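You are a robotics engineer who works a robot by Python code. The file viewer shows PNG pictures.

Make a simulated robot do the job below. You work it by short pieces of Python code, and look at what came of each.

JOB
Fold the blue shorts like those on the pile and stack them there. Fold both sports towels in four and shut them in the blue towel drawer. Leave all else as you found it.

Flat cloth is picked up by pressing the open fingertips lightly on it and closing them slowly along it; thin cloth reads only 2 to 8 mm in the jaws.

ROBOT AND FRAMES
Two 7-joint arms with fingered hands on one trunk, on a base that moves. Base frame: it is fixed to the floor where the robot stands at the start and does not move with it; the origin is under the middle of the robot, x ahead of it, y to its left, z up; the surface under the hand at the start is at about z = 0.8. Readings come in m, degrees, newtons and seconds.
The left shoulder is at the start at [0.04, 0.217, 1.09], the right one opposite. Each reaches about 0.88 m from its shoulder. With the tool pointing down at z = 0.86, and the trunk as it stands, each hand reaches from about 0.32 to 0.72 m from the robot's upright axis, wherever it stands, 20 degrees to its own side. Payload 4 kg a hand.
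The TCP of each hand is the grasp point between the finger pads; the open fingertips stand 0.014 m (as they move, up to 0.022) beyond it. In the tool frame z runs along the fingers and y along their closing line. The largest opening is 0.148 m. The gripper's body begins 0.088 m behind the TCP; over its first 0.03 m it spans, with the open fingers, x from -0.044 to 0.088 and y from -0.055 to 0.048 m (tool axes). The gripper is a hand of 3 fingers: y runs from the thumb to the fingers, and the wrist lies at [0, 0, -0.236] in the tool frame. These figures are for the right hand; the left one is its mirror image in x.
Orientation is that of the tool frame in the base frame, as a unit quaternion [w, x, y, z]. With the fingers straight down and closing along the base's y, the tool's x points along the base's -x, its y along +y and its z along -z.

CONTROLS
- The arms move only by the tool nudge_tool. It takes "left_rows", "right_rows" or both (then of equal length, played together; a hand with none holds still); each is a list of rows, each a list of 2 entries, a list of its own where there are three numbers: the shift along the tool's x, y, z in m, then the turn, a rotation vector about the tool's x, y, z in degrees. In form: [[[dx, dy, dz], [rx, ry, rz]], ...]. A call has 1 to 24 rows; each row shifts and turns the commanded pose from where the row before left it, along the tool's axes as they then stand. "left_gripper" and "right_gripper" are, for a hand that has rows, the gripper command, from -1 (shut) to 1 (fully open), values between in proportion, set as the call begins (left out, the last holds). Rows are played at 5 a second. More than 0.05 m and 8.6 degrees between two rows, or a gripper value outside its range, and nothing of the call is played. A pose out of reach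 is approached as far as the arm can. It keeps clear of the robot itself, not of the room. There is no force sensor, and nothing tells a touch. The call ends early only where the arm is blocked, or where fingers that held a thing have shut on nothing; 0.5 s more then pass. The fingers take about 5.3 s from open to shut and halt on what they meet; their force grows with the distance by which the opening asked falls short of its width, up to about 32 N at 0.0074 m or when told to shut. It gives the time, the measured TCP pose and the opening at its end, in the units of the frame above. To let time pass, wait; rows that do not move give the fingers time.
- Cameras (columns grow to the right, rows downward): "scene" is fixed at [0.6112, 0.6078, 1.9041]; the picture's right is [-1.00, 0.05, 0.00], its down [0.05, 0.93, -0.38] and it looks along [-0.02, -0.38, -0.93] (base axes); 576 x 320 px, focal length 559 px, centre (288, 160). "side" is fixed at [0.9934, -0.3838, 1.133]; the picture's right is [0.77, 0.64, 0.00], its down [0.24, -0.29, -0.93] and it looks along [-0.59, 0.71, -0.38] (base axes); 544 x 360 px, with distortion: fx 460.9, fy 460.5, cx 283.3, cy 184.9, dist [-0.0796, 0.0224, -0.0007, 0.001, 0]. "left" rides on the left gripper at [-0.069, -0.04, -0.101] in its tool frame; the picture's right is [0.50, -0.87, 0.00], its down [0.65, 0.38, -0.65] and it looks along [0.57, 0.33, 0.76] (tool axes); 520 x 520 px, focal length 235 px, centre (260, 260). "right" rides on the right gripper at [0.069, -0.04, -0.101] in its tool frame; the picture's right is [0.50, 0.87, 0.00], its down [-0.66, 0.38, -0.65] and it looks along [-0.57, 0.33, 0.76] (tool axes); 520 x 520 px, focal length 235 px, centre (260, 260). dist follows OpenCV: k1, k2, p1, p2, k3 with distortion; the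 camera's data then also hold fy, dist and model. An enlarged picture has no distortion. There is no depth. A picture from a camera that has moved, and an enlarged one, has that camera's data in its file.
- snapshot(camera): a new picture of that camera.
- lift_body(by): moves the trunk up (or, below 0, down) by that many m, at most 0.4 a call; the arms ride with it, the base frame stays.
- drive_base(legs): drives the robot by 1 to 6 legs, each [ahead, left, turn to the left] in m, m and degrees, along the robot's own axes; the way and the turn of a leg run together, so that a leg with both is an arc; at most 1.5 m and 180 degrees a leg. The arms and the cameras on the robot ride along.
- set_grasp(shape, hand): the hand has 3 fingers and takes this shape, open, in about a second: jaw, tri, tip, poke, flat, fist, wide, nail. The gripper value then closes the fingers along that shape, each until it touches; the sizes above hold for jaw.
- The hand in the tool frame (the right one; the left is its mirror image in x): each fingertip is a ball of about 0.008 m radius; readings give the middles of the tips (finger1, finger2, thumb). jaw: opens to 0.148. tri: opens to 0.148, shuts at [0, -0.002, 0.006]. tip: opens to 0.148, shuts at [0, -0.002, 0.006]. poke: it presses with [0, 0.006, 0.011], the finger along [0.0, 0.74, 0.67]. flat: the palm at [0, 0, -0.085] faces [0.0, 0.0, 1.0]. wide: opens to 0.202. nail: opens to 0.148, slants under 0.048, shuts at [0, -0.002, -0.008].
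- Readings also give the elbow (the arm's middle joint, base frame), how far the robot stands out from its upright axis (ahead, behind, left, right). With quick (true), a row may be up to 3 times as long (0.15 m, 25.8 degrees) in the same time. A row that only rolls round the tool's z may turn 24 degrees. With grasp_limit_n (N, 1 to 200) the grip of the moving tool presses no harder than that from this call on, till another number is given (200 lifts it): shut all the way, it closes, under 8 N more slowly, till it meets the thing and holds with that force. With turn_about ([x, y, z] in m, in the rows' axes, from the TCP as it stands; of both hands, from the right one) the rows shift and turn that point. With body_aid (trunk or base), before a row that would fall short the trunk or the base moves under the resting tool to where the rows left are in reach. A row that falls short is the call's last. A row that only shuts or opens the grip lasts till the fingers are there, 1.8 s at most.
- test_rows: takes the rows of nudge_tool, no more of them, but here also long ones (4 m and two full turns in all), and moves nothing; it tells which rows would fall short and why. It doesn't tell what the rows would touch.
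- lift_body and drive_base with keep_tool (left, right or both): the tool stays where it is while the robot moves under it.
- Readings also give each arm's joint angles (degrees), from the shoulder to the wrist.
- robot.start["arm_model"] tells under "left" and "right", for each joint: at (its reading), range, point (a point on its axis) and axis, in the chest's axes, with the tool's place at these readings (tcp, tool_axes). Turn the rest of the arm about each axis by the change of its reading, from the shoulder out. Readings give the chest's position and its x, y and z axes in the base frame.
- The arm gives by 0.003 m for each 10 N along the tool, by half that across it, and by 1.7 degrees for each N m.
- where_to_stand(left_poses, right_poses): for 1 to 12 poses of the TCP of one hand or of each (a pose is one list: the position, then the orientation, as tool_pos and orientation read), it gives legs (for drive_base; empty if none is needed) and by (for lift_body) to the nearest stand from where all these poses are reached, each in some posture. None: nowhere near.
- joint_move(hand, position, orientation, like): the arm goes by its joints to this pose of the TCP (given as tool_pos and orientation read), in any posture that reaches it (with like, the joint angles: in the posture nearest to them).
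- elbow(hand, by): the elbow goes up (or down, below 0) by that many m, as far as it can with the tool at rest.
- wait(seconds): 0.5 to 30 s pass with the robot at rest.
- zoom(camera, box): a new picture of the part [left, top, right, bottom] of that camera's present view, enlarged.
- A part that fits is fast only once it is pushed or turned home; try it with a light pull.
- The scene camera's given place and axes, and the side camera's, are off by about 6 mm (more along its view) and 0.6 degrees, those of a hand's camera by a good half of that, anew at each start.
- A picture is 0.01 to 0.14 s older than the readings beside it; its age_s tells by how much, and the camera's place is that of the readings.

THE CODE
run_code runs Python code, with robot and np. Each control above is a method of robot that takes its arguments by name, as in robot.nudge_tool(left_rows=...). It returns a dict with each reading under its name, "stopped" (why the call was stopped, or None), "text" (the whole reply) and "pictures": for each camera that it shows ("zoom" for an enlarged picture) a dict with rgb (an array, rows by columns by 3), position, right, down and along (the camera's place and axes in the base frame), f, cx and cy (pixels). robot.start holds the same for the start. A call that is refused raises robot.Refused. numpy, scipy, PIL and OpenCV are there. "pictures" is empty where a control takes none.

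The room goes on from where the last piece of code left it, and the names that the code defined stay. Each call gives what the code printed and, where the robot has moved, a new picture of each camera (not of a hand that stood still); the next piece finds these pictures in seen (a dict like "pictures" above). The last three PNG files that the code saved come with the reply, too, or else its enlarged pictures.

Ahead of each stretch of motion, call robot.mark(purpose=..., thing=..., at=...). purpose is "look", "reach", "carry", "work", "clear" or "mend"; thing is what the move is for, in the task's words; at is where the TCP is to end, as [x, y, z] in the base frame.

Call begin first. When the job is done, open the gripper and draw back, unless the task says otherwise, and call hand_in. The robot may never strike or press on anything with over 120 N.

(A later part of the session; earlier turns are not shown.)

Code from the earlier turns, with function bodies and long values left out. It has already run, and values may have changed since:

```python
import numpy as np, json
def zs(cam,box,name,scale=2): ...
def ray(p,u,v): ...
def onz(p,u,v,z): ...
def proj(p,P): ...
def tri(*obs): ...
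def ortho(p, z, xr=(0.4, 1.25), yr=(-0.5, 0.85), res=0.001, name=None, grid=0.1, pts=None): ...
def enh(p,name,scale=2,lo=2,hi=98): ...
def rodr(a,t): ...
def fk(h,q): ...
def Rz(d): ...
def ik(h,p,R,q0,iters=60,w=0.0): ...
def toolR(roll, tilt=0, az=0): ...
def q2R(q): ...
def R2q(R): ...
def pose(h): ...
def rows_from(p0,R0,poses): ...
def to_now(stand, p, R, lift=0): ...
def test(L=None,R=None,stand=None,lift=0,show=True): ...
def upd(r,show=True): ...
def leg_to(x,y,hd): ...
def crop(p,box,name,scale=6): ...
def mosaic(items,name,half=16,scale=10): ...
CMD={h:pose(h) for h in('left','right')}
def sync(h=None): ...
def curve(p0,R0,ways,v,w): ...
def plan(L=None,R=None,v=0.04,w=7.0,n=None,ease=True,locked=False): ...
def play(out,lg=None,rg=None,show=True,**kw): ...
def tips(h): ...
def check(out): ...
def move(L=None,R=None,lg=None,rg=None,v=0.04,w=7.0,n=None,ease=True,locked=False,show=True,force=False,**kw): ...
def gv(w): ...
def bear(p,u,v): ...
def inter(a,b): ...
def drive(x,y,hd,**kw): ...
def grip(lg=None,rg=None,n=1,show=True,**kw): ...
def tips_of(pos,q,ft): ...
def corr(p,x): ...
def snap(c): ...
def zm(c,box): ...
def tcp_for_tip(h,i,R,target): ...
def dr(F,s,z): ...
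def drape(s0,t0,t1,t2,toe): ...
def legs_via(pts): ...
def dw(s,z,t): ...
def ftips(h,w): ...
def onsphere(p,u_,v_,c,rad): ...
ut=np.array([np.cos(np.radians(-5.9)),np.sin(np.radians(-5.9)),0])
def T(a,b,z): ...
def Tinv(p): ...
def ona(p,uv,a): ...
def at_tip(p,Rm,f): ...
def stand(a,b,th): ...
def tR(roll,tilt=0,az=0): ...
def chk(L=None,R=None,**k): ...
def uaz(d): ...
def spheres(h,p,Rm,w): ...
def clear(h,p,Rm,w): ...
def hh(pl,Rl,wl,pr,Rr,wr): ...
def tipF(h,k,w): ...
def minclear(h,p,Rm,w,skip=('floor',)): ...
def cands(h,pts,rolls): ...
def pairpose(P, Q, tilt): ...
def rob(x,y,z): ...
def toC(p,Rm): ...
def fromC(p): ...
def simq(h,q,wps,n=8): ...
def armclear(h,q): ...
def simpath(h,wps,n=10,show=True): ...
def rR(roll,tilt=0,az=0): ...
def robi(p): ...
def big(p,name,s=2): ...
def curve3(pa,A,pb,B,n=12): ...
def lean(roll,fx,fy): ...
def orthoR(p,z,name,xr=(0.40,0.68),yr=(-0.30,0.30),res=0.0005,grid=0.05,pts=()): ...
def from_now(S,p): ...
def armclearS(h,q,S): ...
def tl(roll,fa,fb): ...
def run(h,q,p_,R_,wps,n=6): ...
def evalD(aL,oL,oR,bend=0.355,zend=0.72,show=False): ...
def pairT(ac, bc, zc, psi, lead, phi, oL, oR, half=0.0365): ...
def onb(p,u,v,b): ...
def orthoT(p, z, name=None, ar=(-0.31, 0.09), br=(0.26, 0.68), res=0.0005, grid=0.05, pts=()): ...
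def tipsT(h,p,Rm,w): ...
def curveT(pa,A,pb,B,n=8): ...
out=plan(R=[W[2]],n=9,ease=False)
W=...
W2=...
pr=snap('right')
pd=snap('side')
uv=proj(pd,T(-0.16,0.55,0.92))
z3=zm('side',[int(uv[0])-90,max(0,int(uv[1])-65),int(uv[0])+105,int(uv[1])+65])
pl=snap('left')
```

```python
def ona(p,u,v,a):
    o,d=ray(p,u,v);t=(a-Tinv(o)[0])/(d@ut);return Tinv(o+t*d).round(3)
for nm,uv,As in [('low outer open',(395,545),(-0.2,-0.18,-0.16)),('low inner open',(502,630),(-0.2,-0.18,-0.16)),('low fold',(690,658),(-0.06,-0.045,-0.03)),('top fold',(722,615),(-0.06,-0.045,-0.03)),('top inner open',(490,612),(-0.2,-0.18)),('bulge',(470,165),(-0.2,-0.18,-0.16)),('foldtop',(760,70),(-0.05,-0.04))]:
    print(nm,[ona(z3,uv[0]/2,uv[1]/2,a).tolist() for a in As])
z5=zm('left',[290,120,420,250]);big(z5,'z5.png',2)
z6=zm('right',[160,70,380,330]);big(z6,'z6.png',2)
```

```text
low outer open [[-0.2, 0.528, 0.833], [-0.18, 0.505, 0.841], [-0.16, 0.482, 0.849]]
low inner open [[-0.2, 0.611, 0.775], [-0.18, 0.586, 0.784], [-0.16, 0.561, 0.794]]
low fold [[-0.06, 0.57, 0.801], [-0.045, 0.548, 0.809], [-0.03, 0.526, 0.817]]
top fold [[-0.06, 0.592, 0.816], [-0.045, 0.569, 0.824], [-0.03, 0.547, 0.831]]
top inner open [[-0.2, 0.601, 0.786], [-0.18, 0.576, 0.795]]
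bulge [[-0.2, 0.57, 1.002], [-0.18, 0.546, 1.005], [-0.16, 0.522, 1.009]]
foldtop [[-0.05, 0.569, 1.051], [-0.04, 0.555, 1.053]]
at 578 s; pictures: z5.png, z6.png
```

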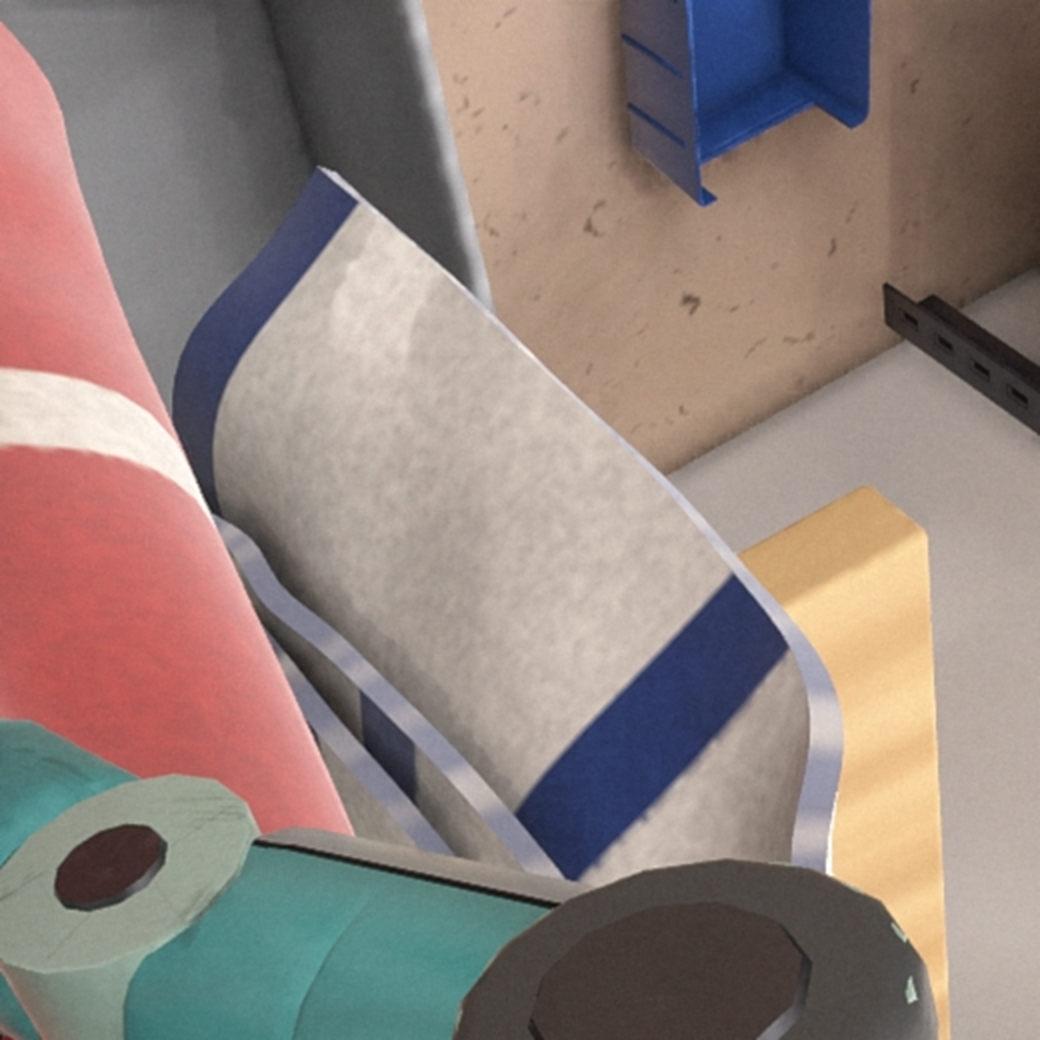

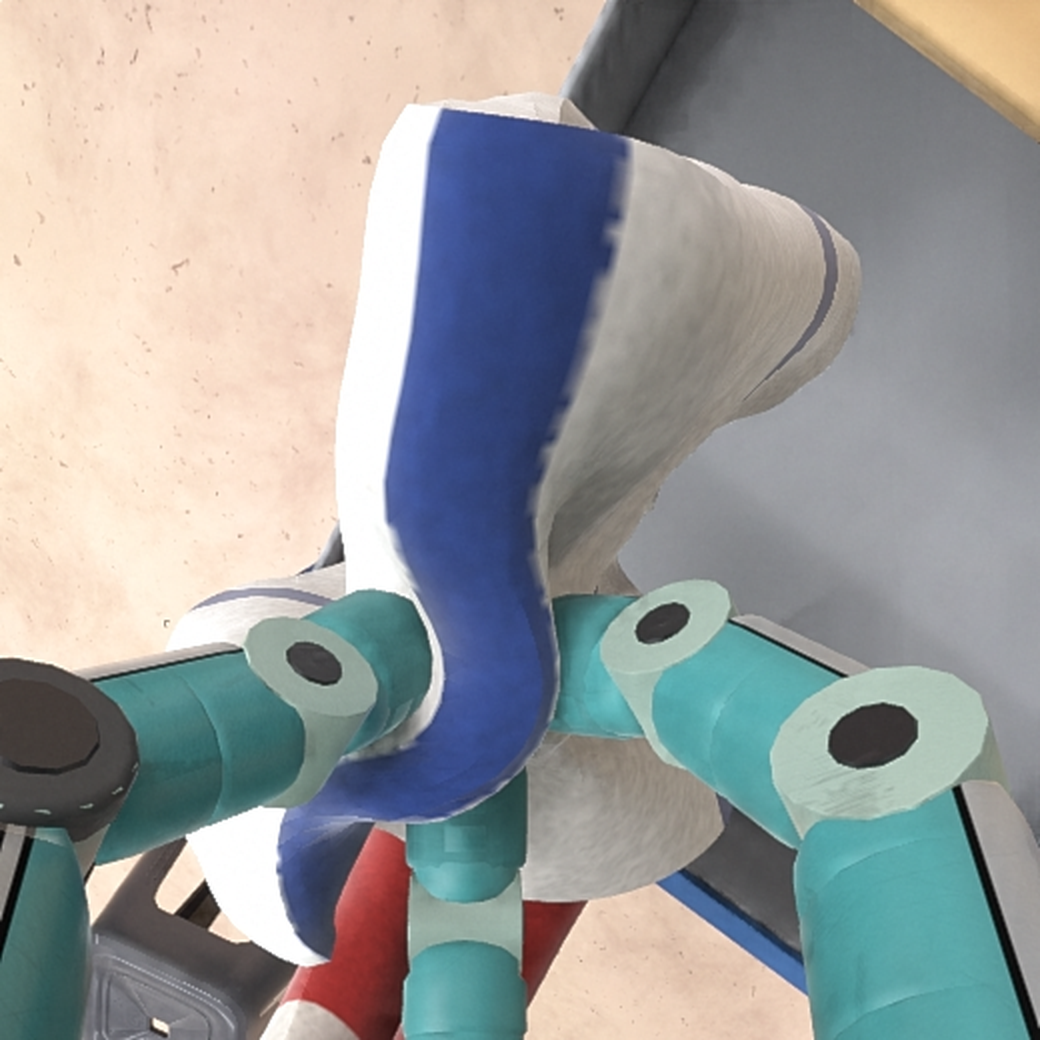

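```python
A=-0.11
W=[(T(-0.113,0.63,1.062),tl(180,0,34)),(T(A,0.705,1.05),tl(180,0,44)),(T(A,0.718,1.01),tl(180,0,44)),(T(A,0.712,0.957),tl(180,0,42))]
print(simpath('right',W+W2[3:]))
robot.mark(purpose='carry',thing='white sports towel',at=T(A,0.40,0.72).tolist())
r=move(R=W,v=0.022,w=4)
pr=snap('right');big(pr,'r.png',2)
uv=proj(pd,T(-0.12,0.68,0.82));z3=zm('side',[int(uv[0])-90,max(0,int(uv[1])-75),int(uv[0])+105,int(uv[1])+55]);big(z3,'z3.png',2)
pl=snap('left');big(pl,'l.png',2)
```

```text
right [102.0, 12.0, -78.0, 66.0, -138.0, 99.0, 10.0] 0.0 elbow [0.043, 0.284, 1.169]
   right [97.0, 6.0, -75.0, 52.0, -142.0, 83.0, 10.0] 0.0001 elbow [0.008, 0.301, 1.14]
   right [93.0, 5.0, -74.0, 49.0, -143.0, 78.0, 10.0] 0.0001 elbow [0.0, 0.306, 1.116]
   right [89.0, 6.0, -75.0, 52.0, -144.0, 76.0, 13.0] 0.0001 elbow [0.007, 0.305, 1.086]
   right [87.0, 13.0, -79.0, 69.0, -144.0, 88.0, 17.0] 0.0002 elbow [0.05, 0.291, 1.075]
   right [83.0, 19.0, -82.0, 82.0, -146.0, 92.0, 24.0] 0.0002 elbow [0.081, 0.275, 1.05]
   right [79.0, 23.0, -84.0, 93.0, -149.0, 93.0, 30.0] 0.0002 elbow [0.105, 0.257, 1.022]
   right [74.0, 27.0, -87.0, 103.0, -153.0, 95.0, 36.0] 0.0002 elbow [0.122, 0.238, 0.997]
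   right [71.0, 29.0, -89.0, 110.0, -157.0, 96.0, 40.0] 0.0001 elbow [0.135, 0.223, 0.982]
   right [70.0, 31.0, -90.0, 115.0, -159.0, 98.0, 43.0] 0.0001 elbow [0.143, 0.213, 0.975]
   right [69.0, 32.0, -91.0, 116.0, -161.0, 98.0, 44.0] 0.0 elbow [0.145, 0.208, 0.966]
  min clear {'table': 0.098, 'front': 0.181, 'near': 0.119, 'far': 0.275, 'wall': 0.625}
0.098
stopped None t 581.3 base [0.1658, -0.0105, 70.7] chest z 1.0865
  left [0.1953, 0.5223, 1.0796] z [ 0.22  0.11 -0.97] w 0.014 q [114.5, 36.2, -84.6, 96.2, -110.5, 114.5, 38.9] elb [-0.115, 0.432, 1.219]
  right [0.4386, 0.719, 0.9574] z [ 0.07  0.67 -0.74] w 0.0122 q [89.6, 7.6, -77.3, 55.0, -143.6, 76.5, 15.3] elb [0.521, 0.298, 1.091]
  err right [ 0.8 -0.5  0.4] deg 0.2 tips [[0.4484, 0.7156, 0.9485], [0.4267, 0.7181, 0.9508], [0.4396, 0.7317, 0.9615]]
at 582 s; pictures: scene, right, side, r.png, z3.png, l.png
```

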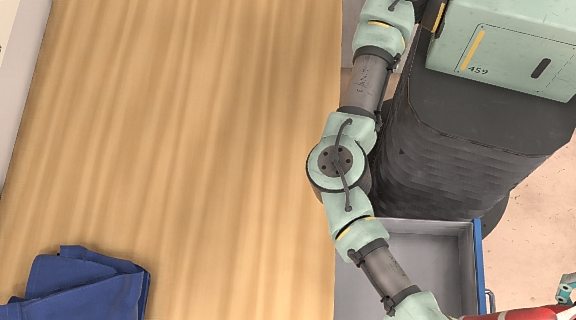

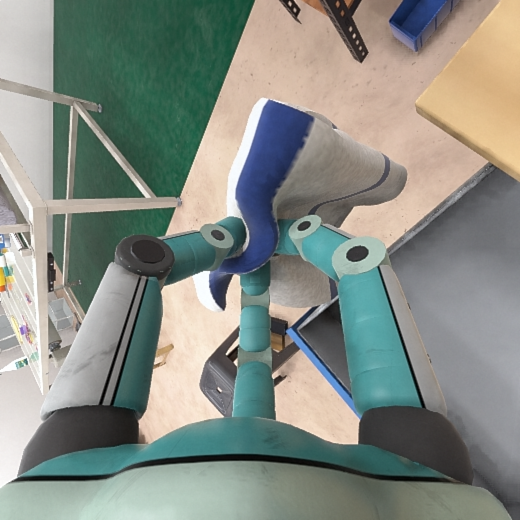

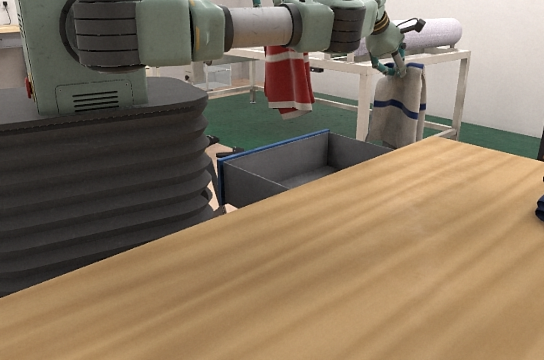

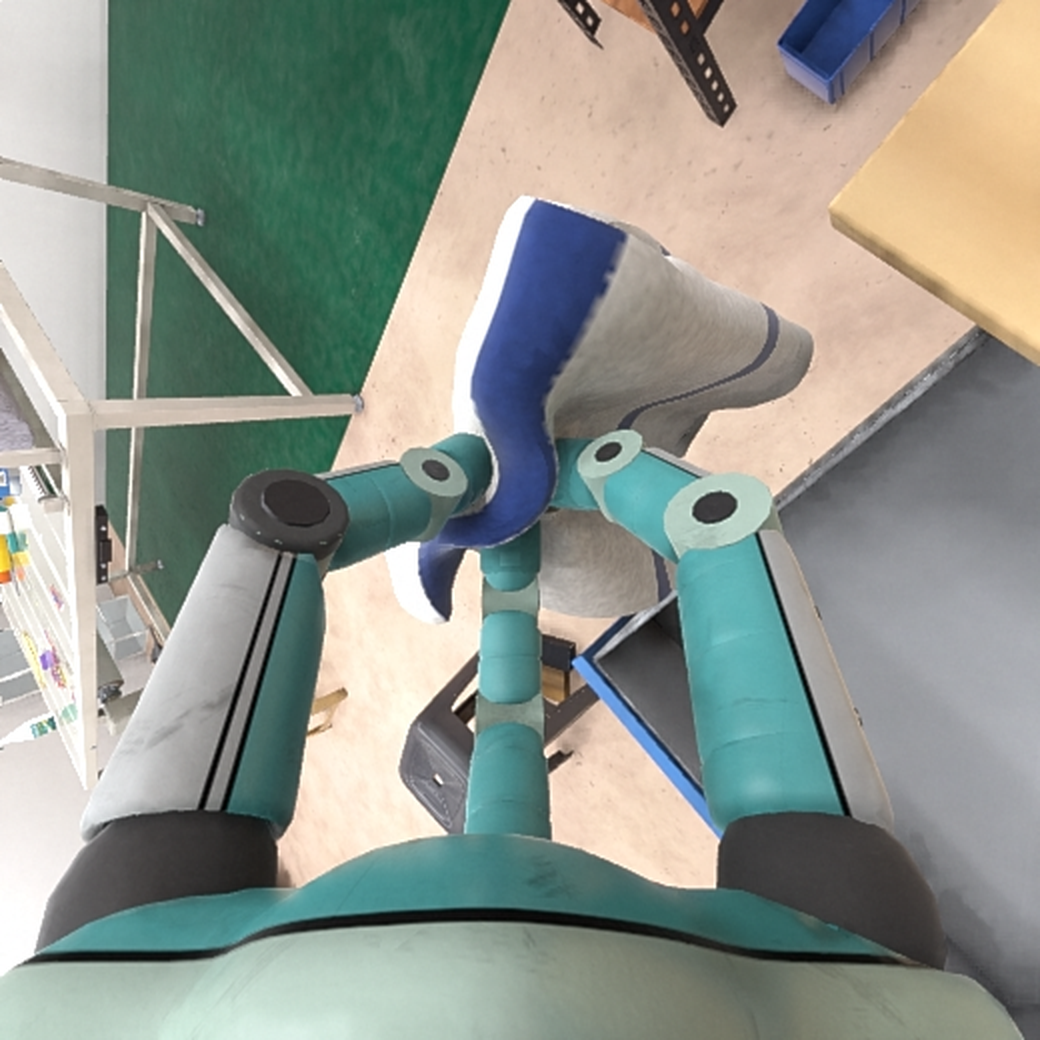

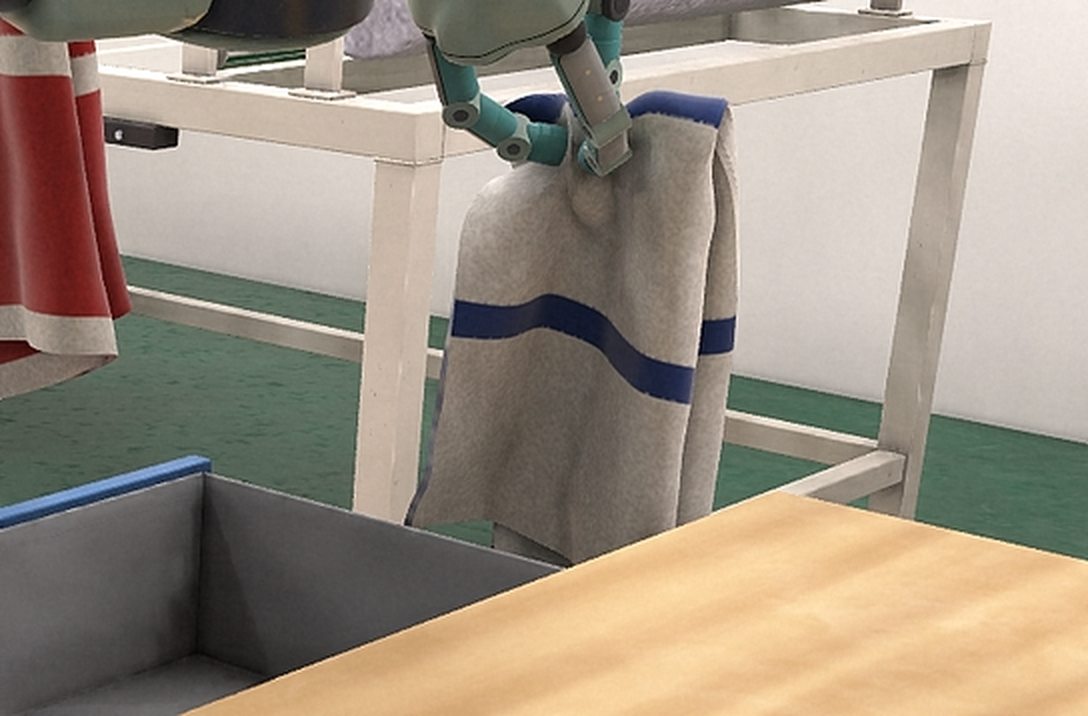

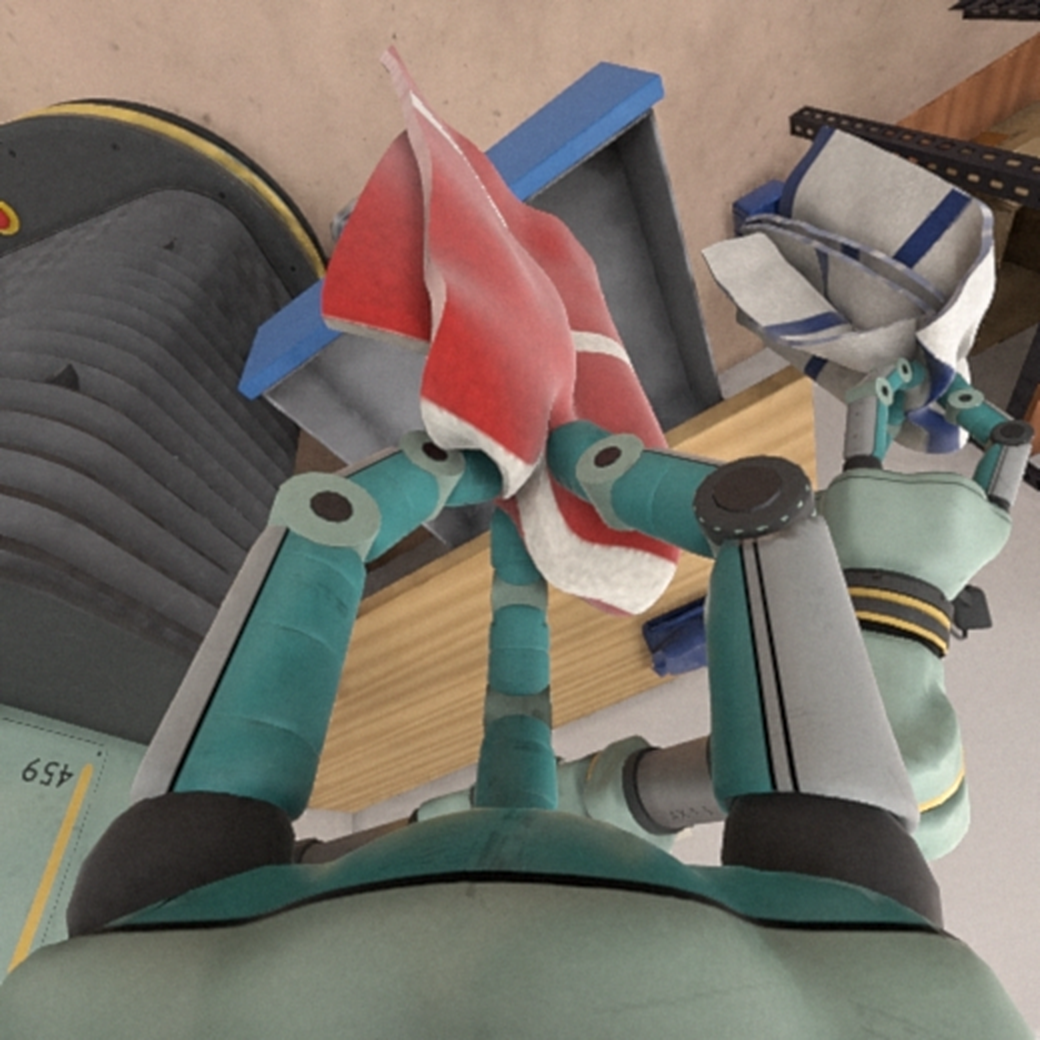

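```python
z5=zm('left',[340,50,520,230]);big(z5,'z5.png',2)
X,e=tri((pl,703/2,250/2),(z3,408/2,525/2));print('low outer corner',Tinv(X).round(3),np.round(e,4))
X,e=tri((pl,845/2,322/2),(z3,453/2,320/2));print('low outer stripe edge',Tinv(X).round(3),np.round(e,4))
for nm,uv,zs in [('valley',(765,235),(0.73,0.745)),('fold corner',(738,320),(0.72,0.735)),('top outer corner',(830,130),(0.73,0.75)),('inner corner',(745,222),(0.70,0.72))]:
    print(nm,[Tinv(onz(pl,uv[0]/2,uv[1]/2,z)).round(3).tolist() for z in zs])
```

```text
low outer corner [-0.166  0.673  0.758] [0.0014 0.0014]
low outer stripe edge [-0.148  0.696  0.879] [0.0201 0.0201]
valley [[-0.128, 0.741, 0.73], [-0.138, 0.733, 0.745]]
fold corner [[-0.047, 0.707, 0.72], [-0.059, 0.701, 0.735]]
top outer corner [[-0.181, 0.803, 0.73], [-0.192, 0.79, 0.75]]
inner corner [[-0.133, 0.738, 0.7], [-0.145, 0.729, 0.72]]
at 584 s; pictures: z5.png
```

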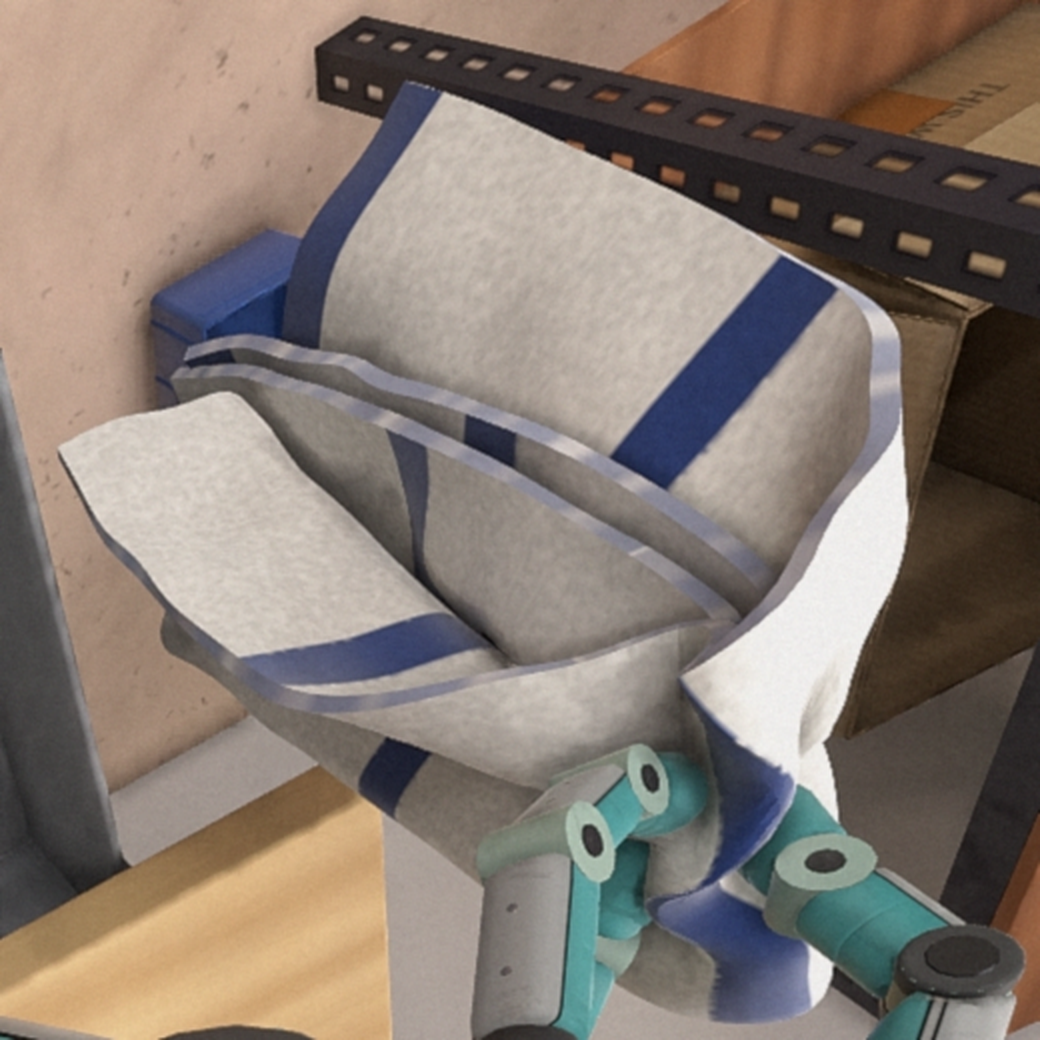

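```python
W=[(T(-0.109,0.695,0.932),tl(180,0,40)),(T(-0.10,0.645,0.90),tl(180,0,35)),(T(-0.097,0.588,0.858),tl(180,0,30)),(T(-0.098,0.535,0.812),tl(180,0,26))]
W2=[(T(-0.10,0.485,0.77),tl(180,0,23)),(T(-0.10,0.445,0.745),tl(180,0,22)),(T(-0.10,0.41,0.732),tl(180,0,20)),(T(-0.10,0.40,0.72),tl(180,0,20))]
print(simpath('right',W+W2,show=False),[round(minclear('right',*w,0.014),3) for w in W+W2])
r=move(R=W,v=0.02,w=4)
pr=snap('right');big(pr,'r.png',2)
uv=proj(pd,T(-0.12,0.6,0.79));z3=zm('side',[int(uv[0])-75,max(0,int(uv[1])-50),int(uv[0])+75,int(uv[1])+50]);big(z3,'z3.png',2)
pl=snap('left');big(pl,'l.png',2)
```

```text
0.105 [0.144, 0.114, 0.082, 0.054, 0.048, 0.045, 0.033, 0.023]
stopped None t 587.5 base [0.1658, -0.0105, 70.7] chest z 1.0866
  left [0.1957, 0.5222, 1.0796] z [ 0.22  0.11 -0.97] w 0.014 q [114.5, 36.2, -84.6, 96.1, -110.5, 114.4, 38.9] elb [-0.115, 0.432, 1.219]
  right [0.4321, 0.5427, 0.8132] z [ 0.04  0.44 -0.9 ] w 0.0122 q [78.8, 25.6, -84.3, 95.8, -149.6, 92.2, 31.0] elb [0.616, 0.234, 1.024]
  err right [0.6 0.5 1.2] deg 0.3 tips [[0.4416, 0.537, 0.8053], [0.4206, 0.5395, 0.8065], [0.4332, 0.556, 0.8136]]
at 588 s; pictures: scene, right, side, r.png, z3.png, l.png
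```

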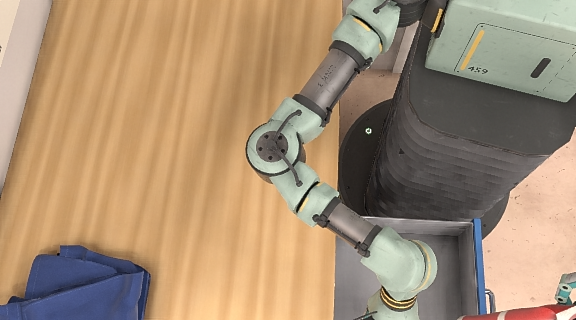

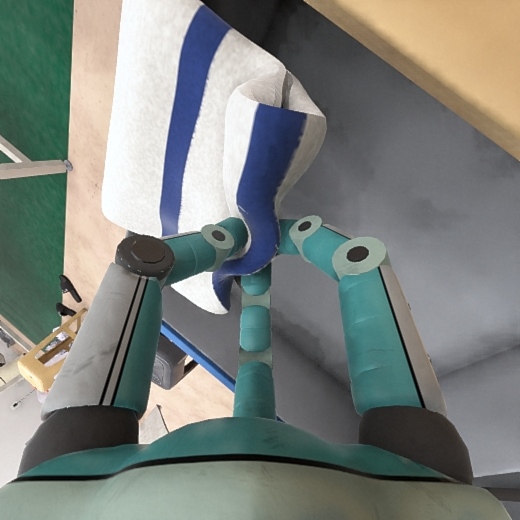

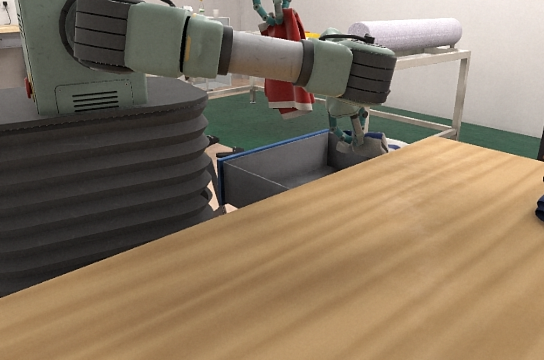

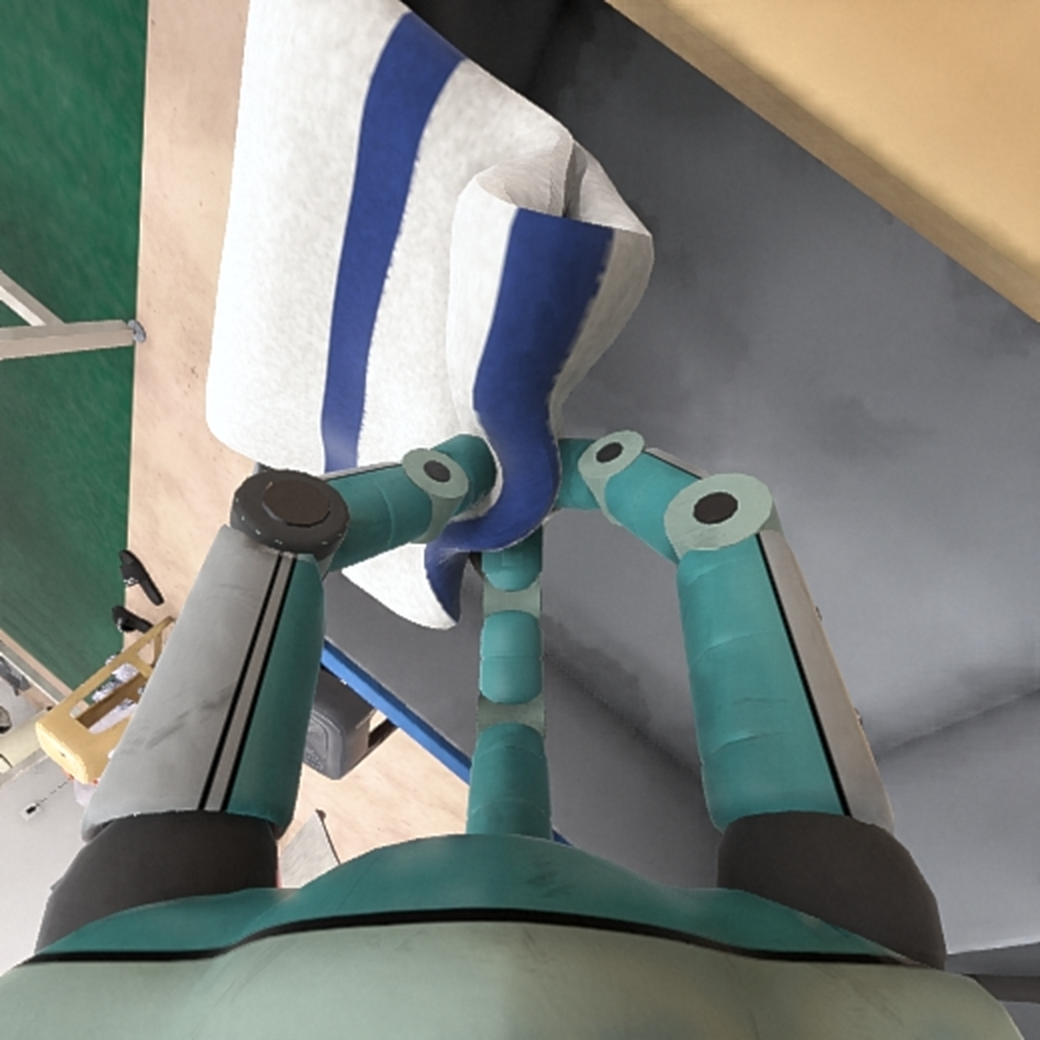

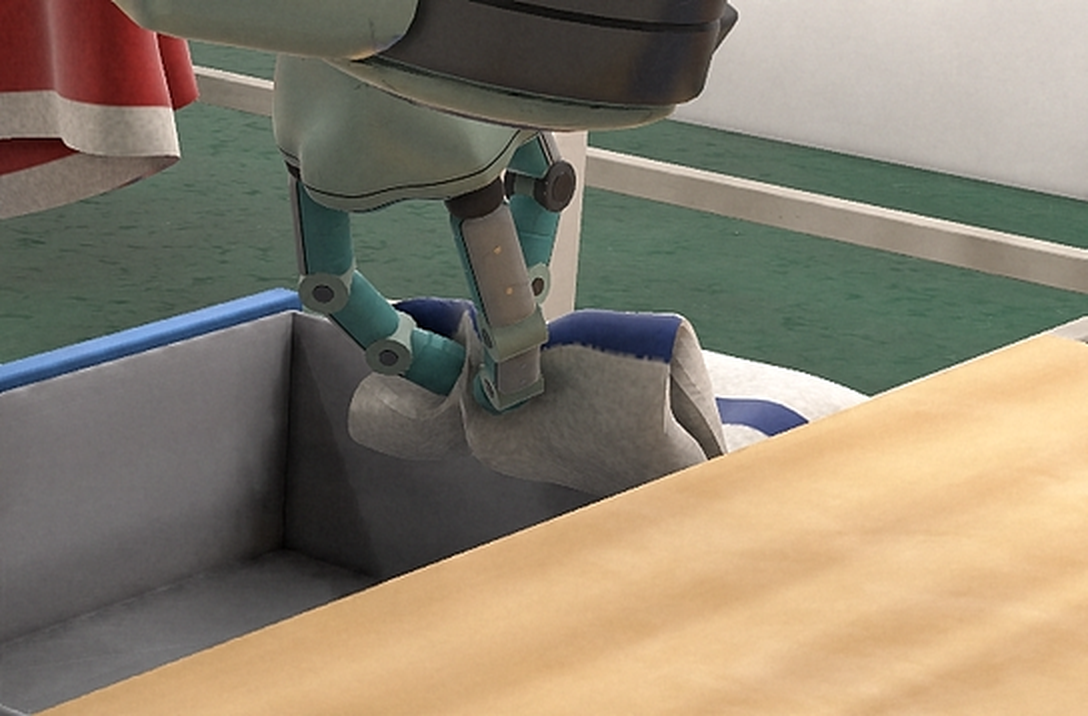

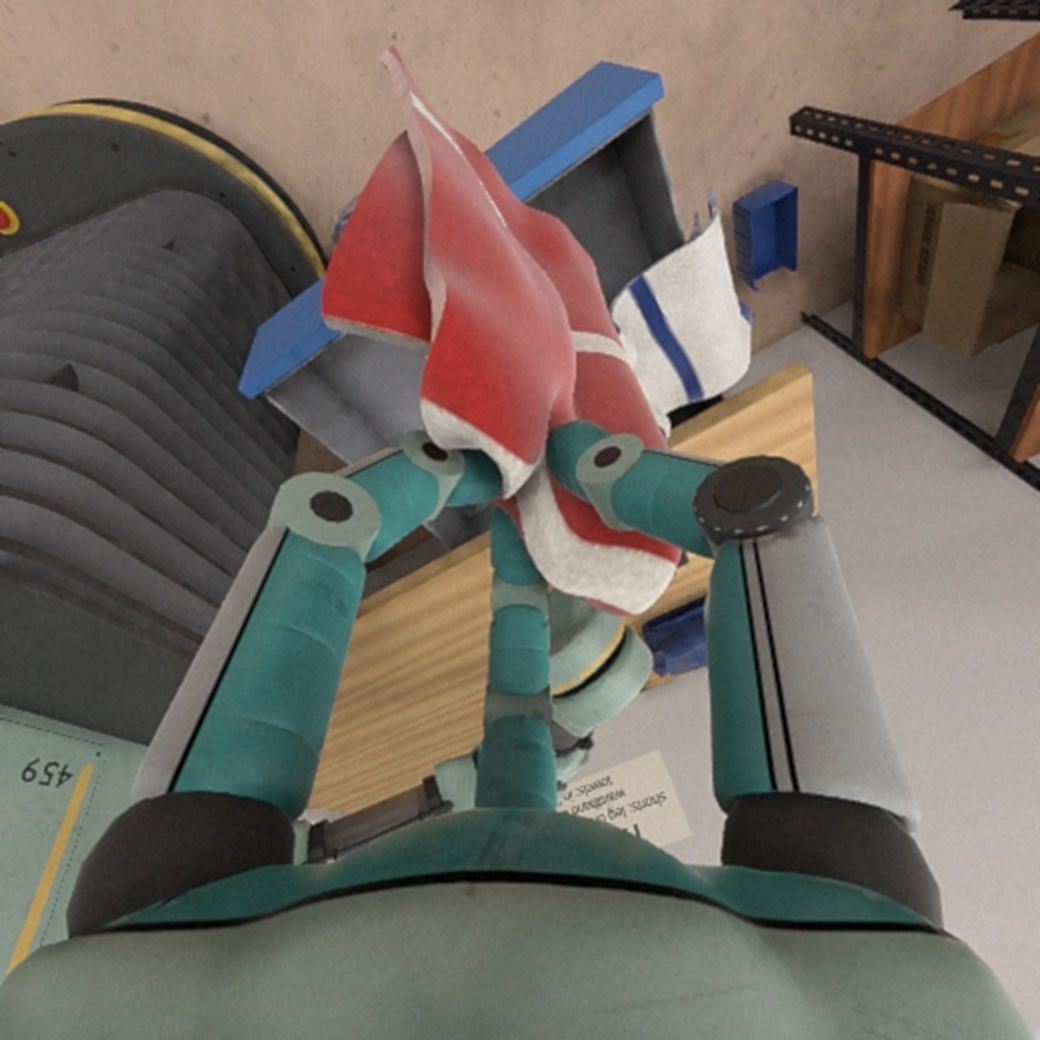

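```python
z5=zm('left',[290,80,400,190]);big(z5,'z5.png',2)
r=move(R=W2[:3],v=0.018,w=4)
pr=snap('right');big(pr,'r.png',2)
z6=zm('left',[250,70,390,210]);big(z6,'z6.png',2)
```

```text
stopped None t 591.1 base [0.1658, -0.0105, 70.7] chest z 1.0866
  left [0.1958, 0.5221, 1.0796] z [ 0.22  0.11 -0.97] w 0.014 q [114.4, 36.2, -84.6, 96.0, -110.5, 114.4, 38.8] elb [-0.115, 0.432, 1.219]
  right [0.4167, 0.4177, 0.7329] z [ 0.04  0.35 -0.94] w 0.0122 q [70.4, 33.0, -90.5, 116.6, -159.0, 97.3, 43.1] elb [0.646, 0.189, 0.979]
  err right [ 0.  -0.4  0.9] deg 0.3 tips [[0.4258, 0.4097, 0.7249], [0.4052, 0.4138, 0.7266], [0.4181, 0.4298, 0.7316]]
at 591 s; pictures: scene, right, side, z5.png, r.png, z6.png
```

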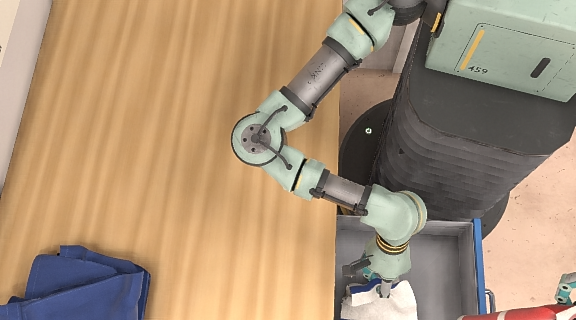

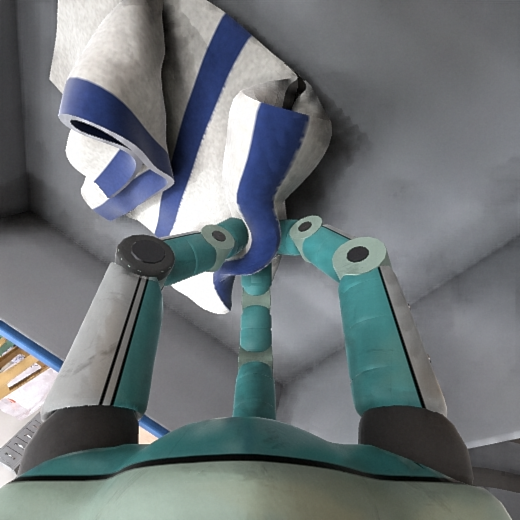

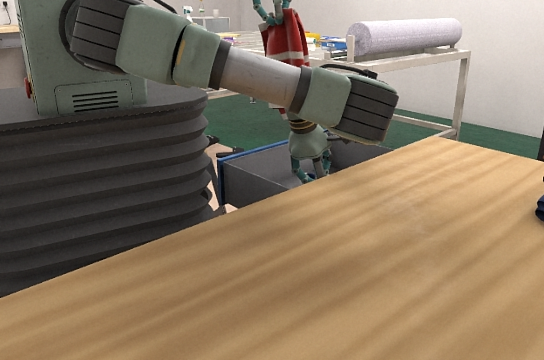

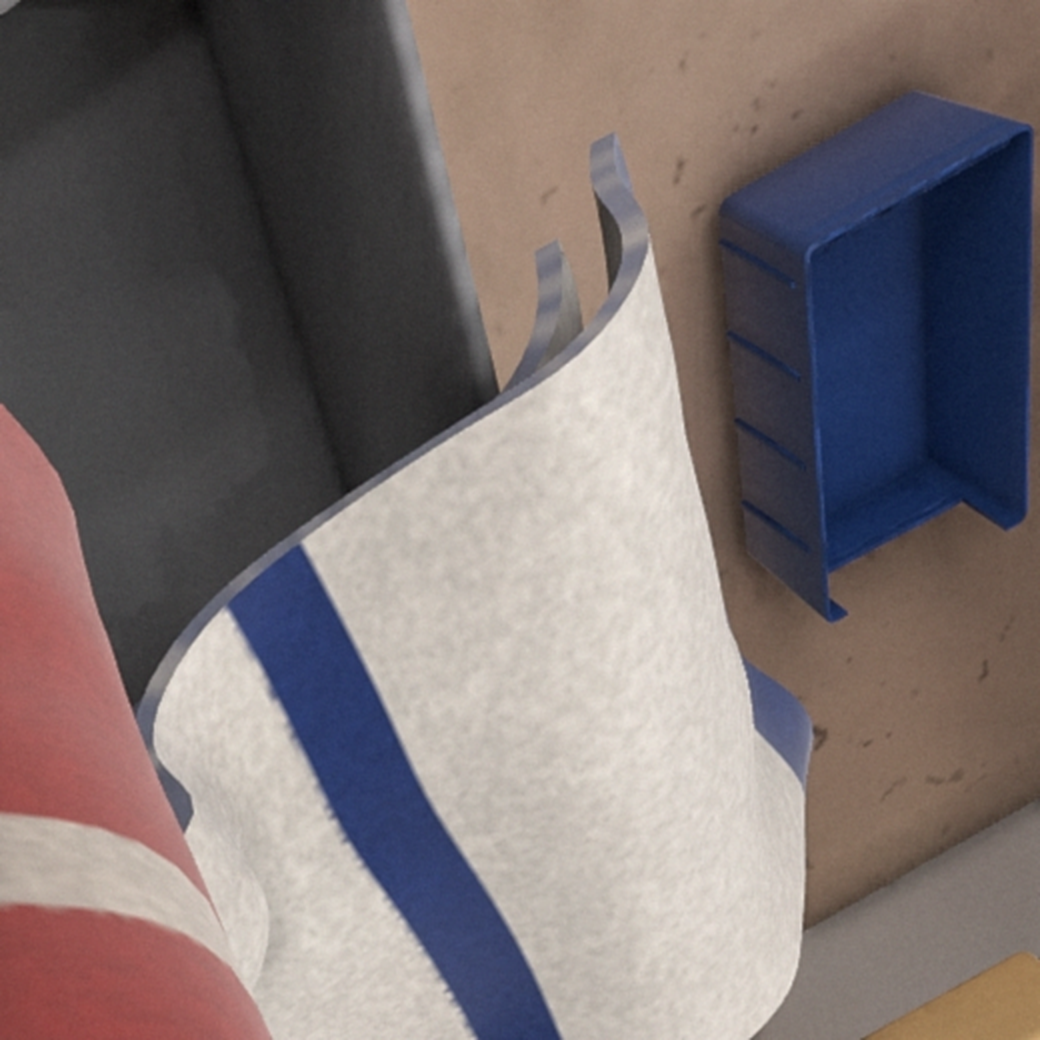

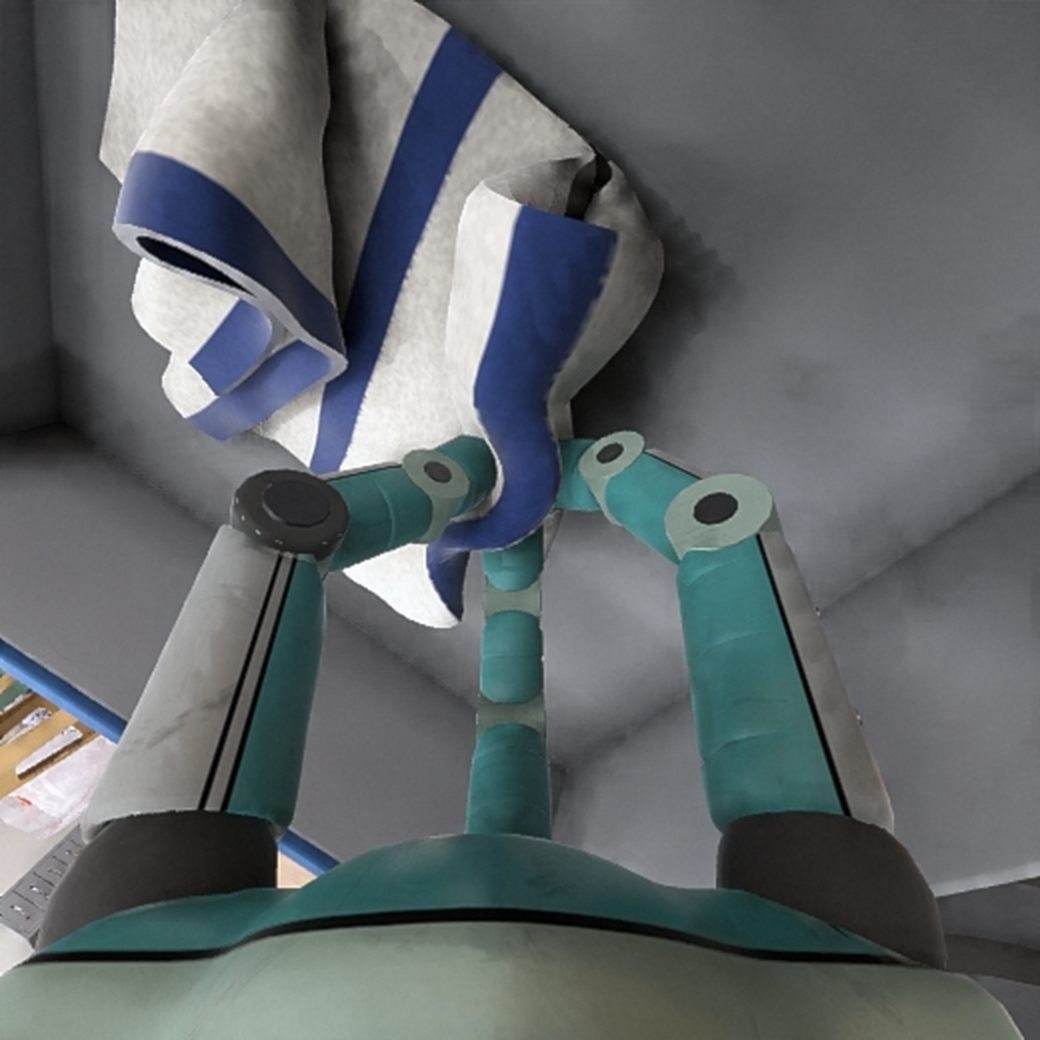

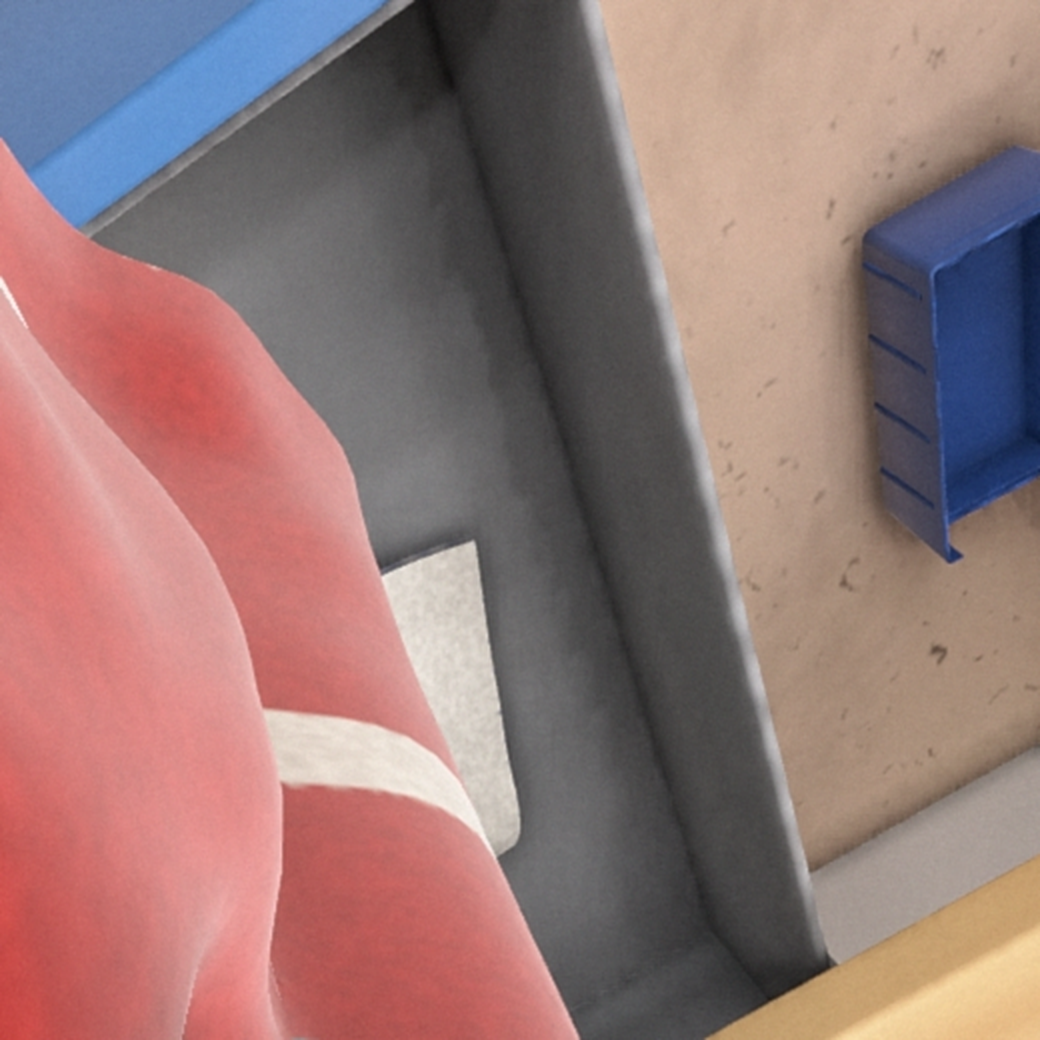

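```python
z6=zm('right',[0,0,280,280]);big(z6,'z6.png',2)
orthoT(pr,0.675,'o1.png')
z2=zm('scene',[320,230,464,320]);big(z2,'z2.png',2)
print(Tinv(pr['position']))
```

```text
[-0.03125429  0.4123717   0.8416    ]
at 591 s; pictures: z6.png, o1.png, z2.png
```

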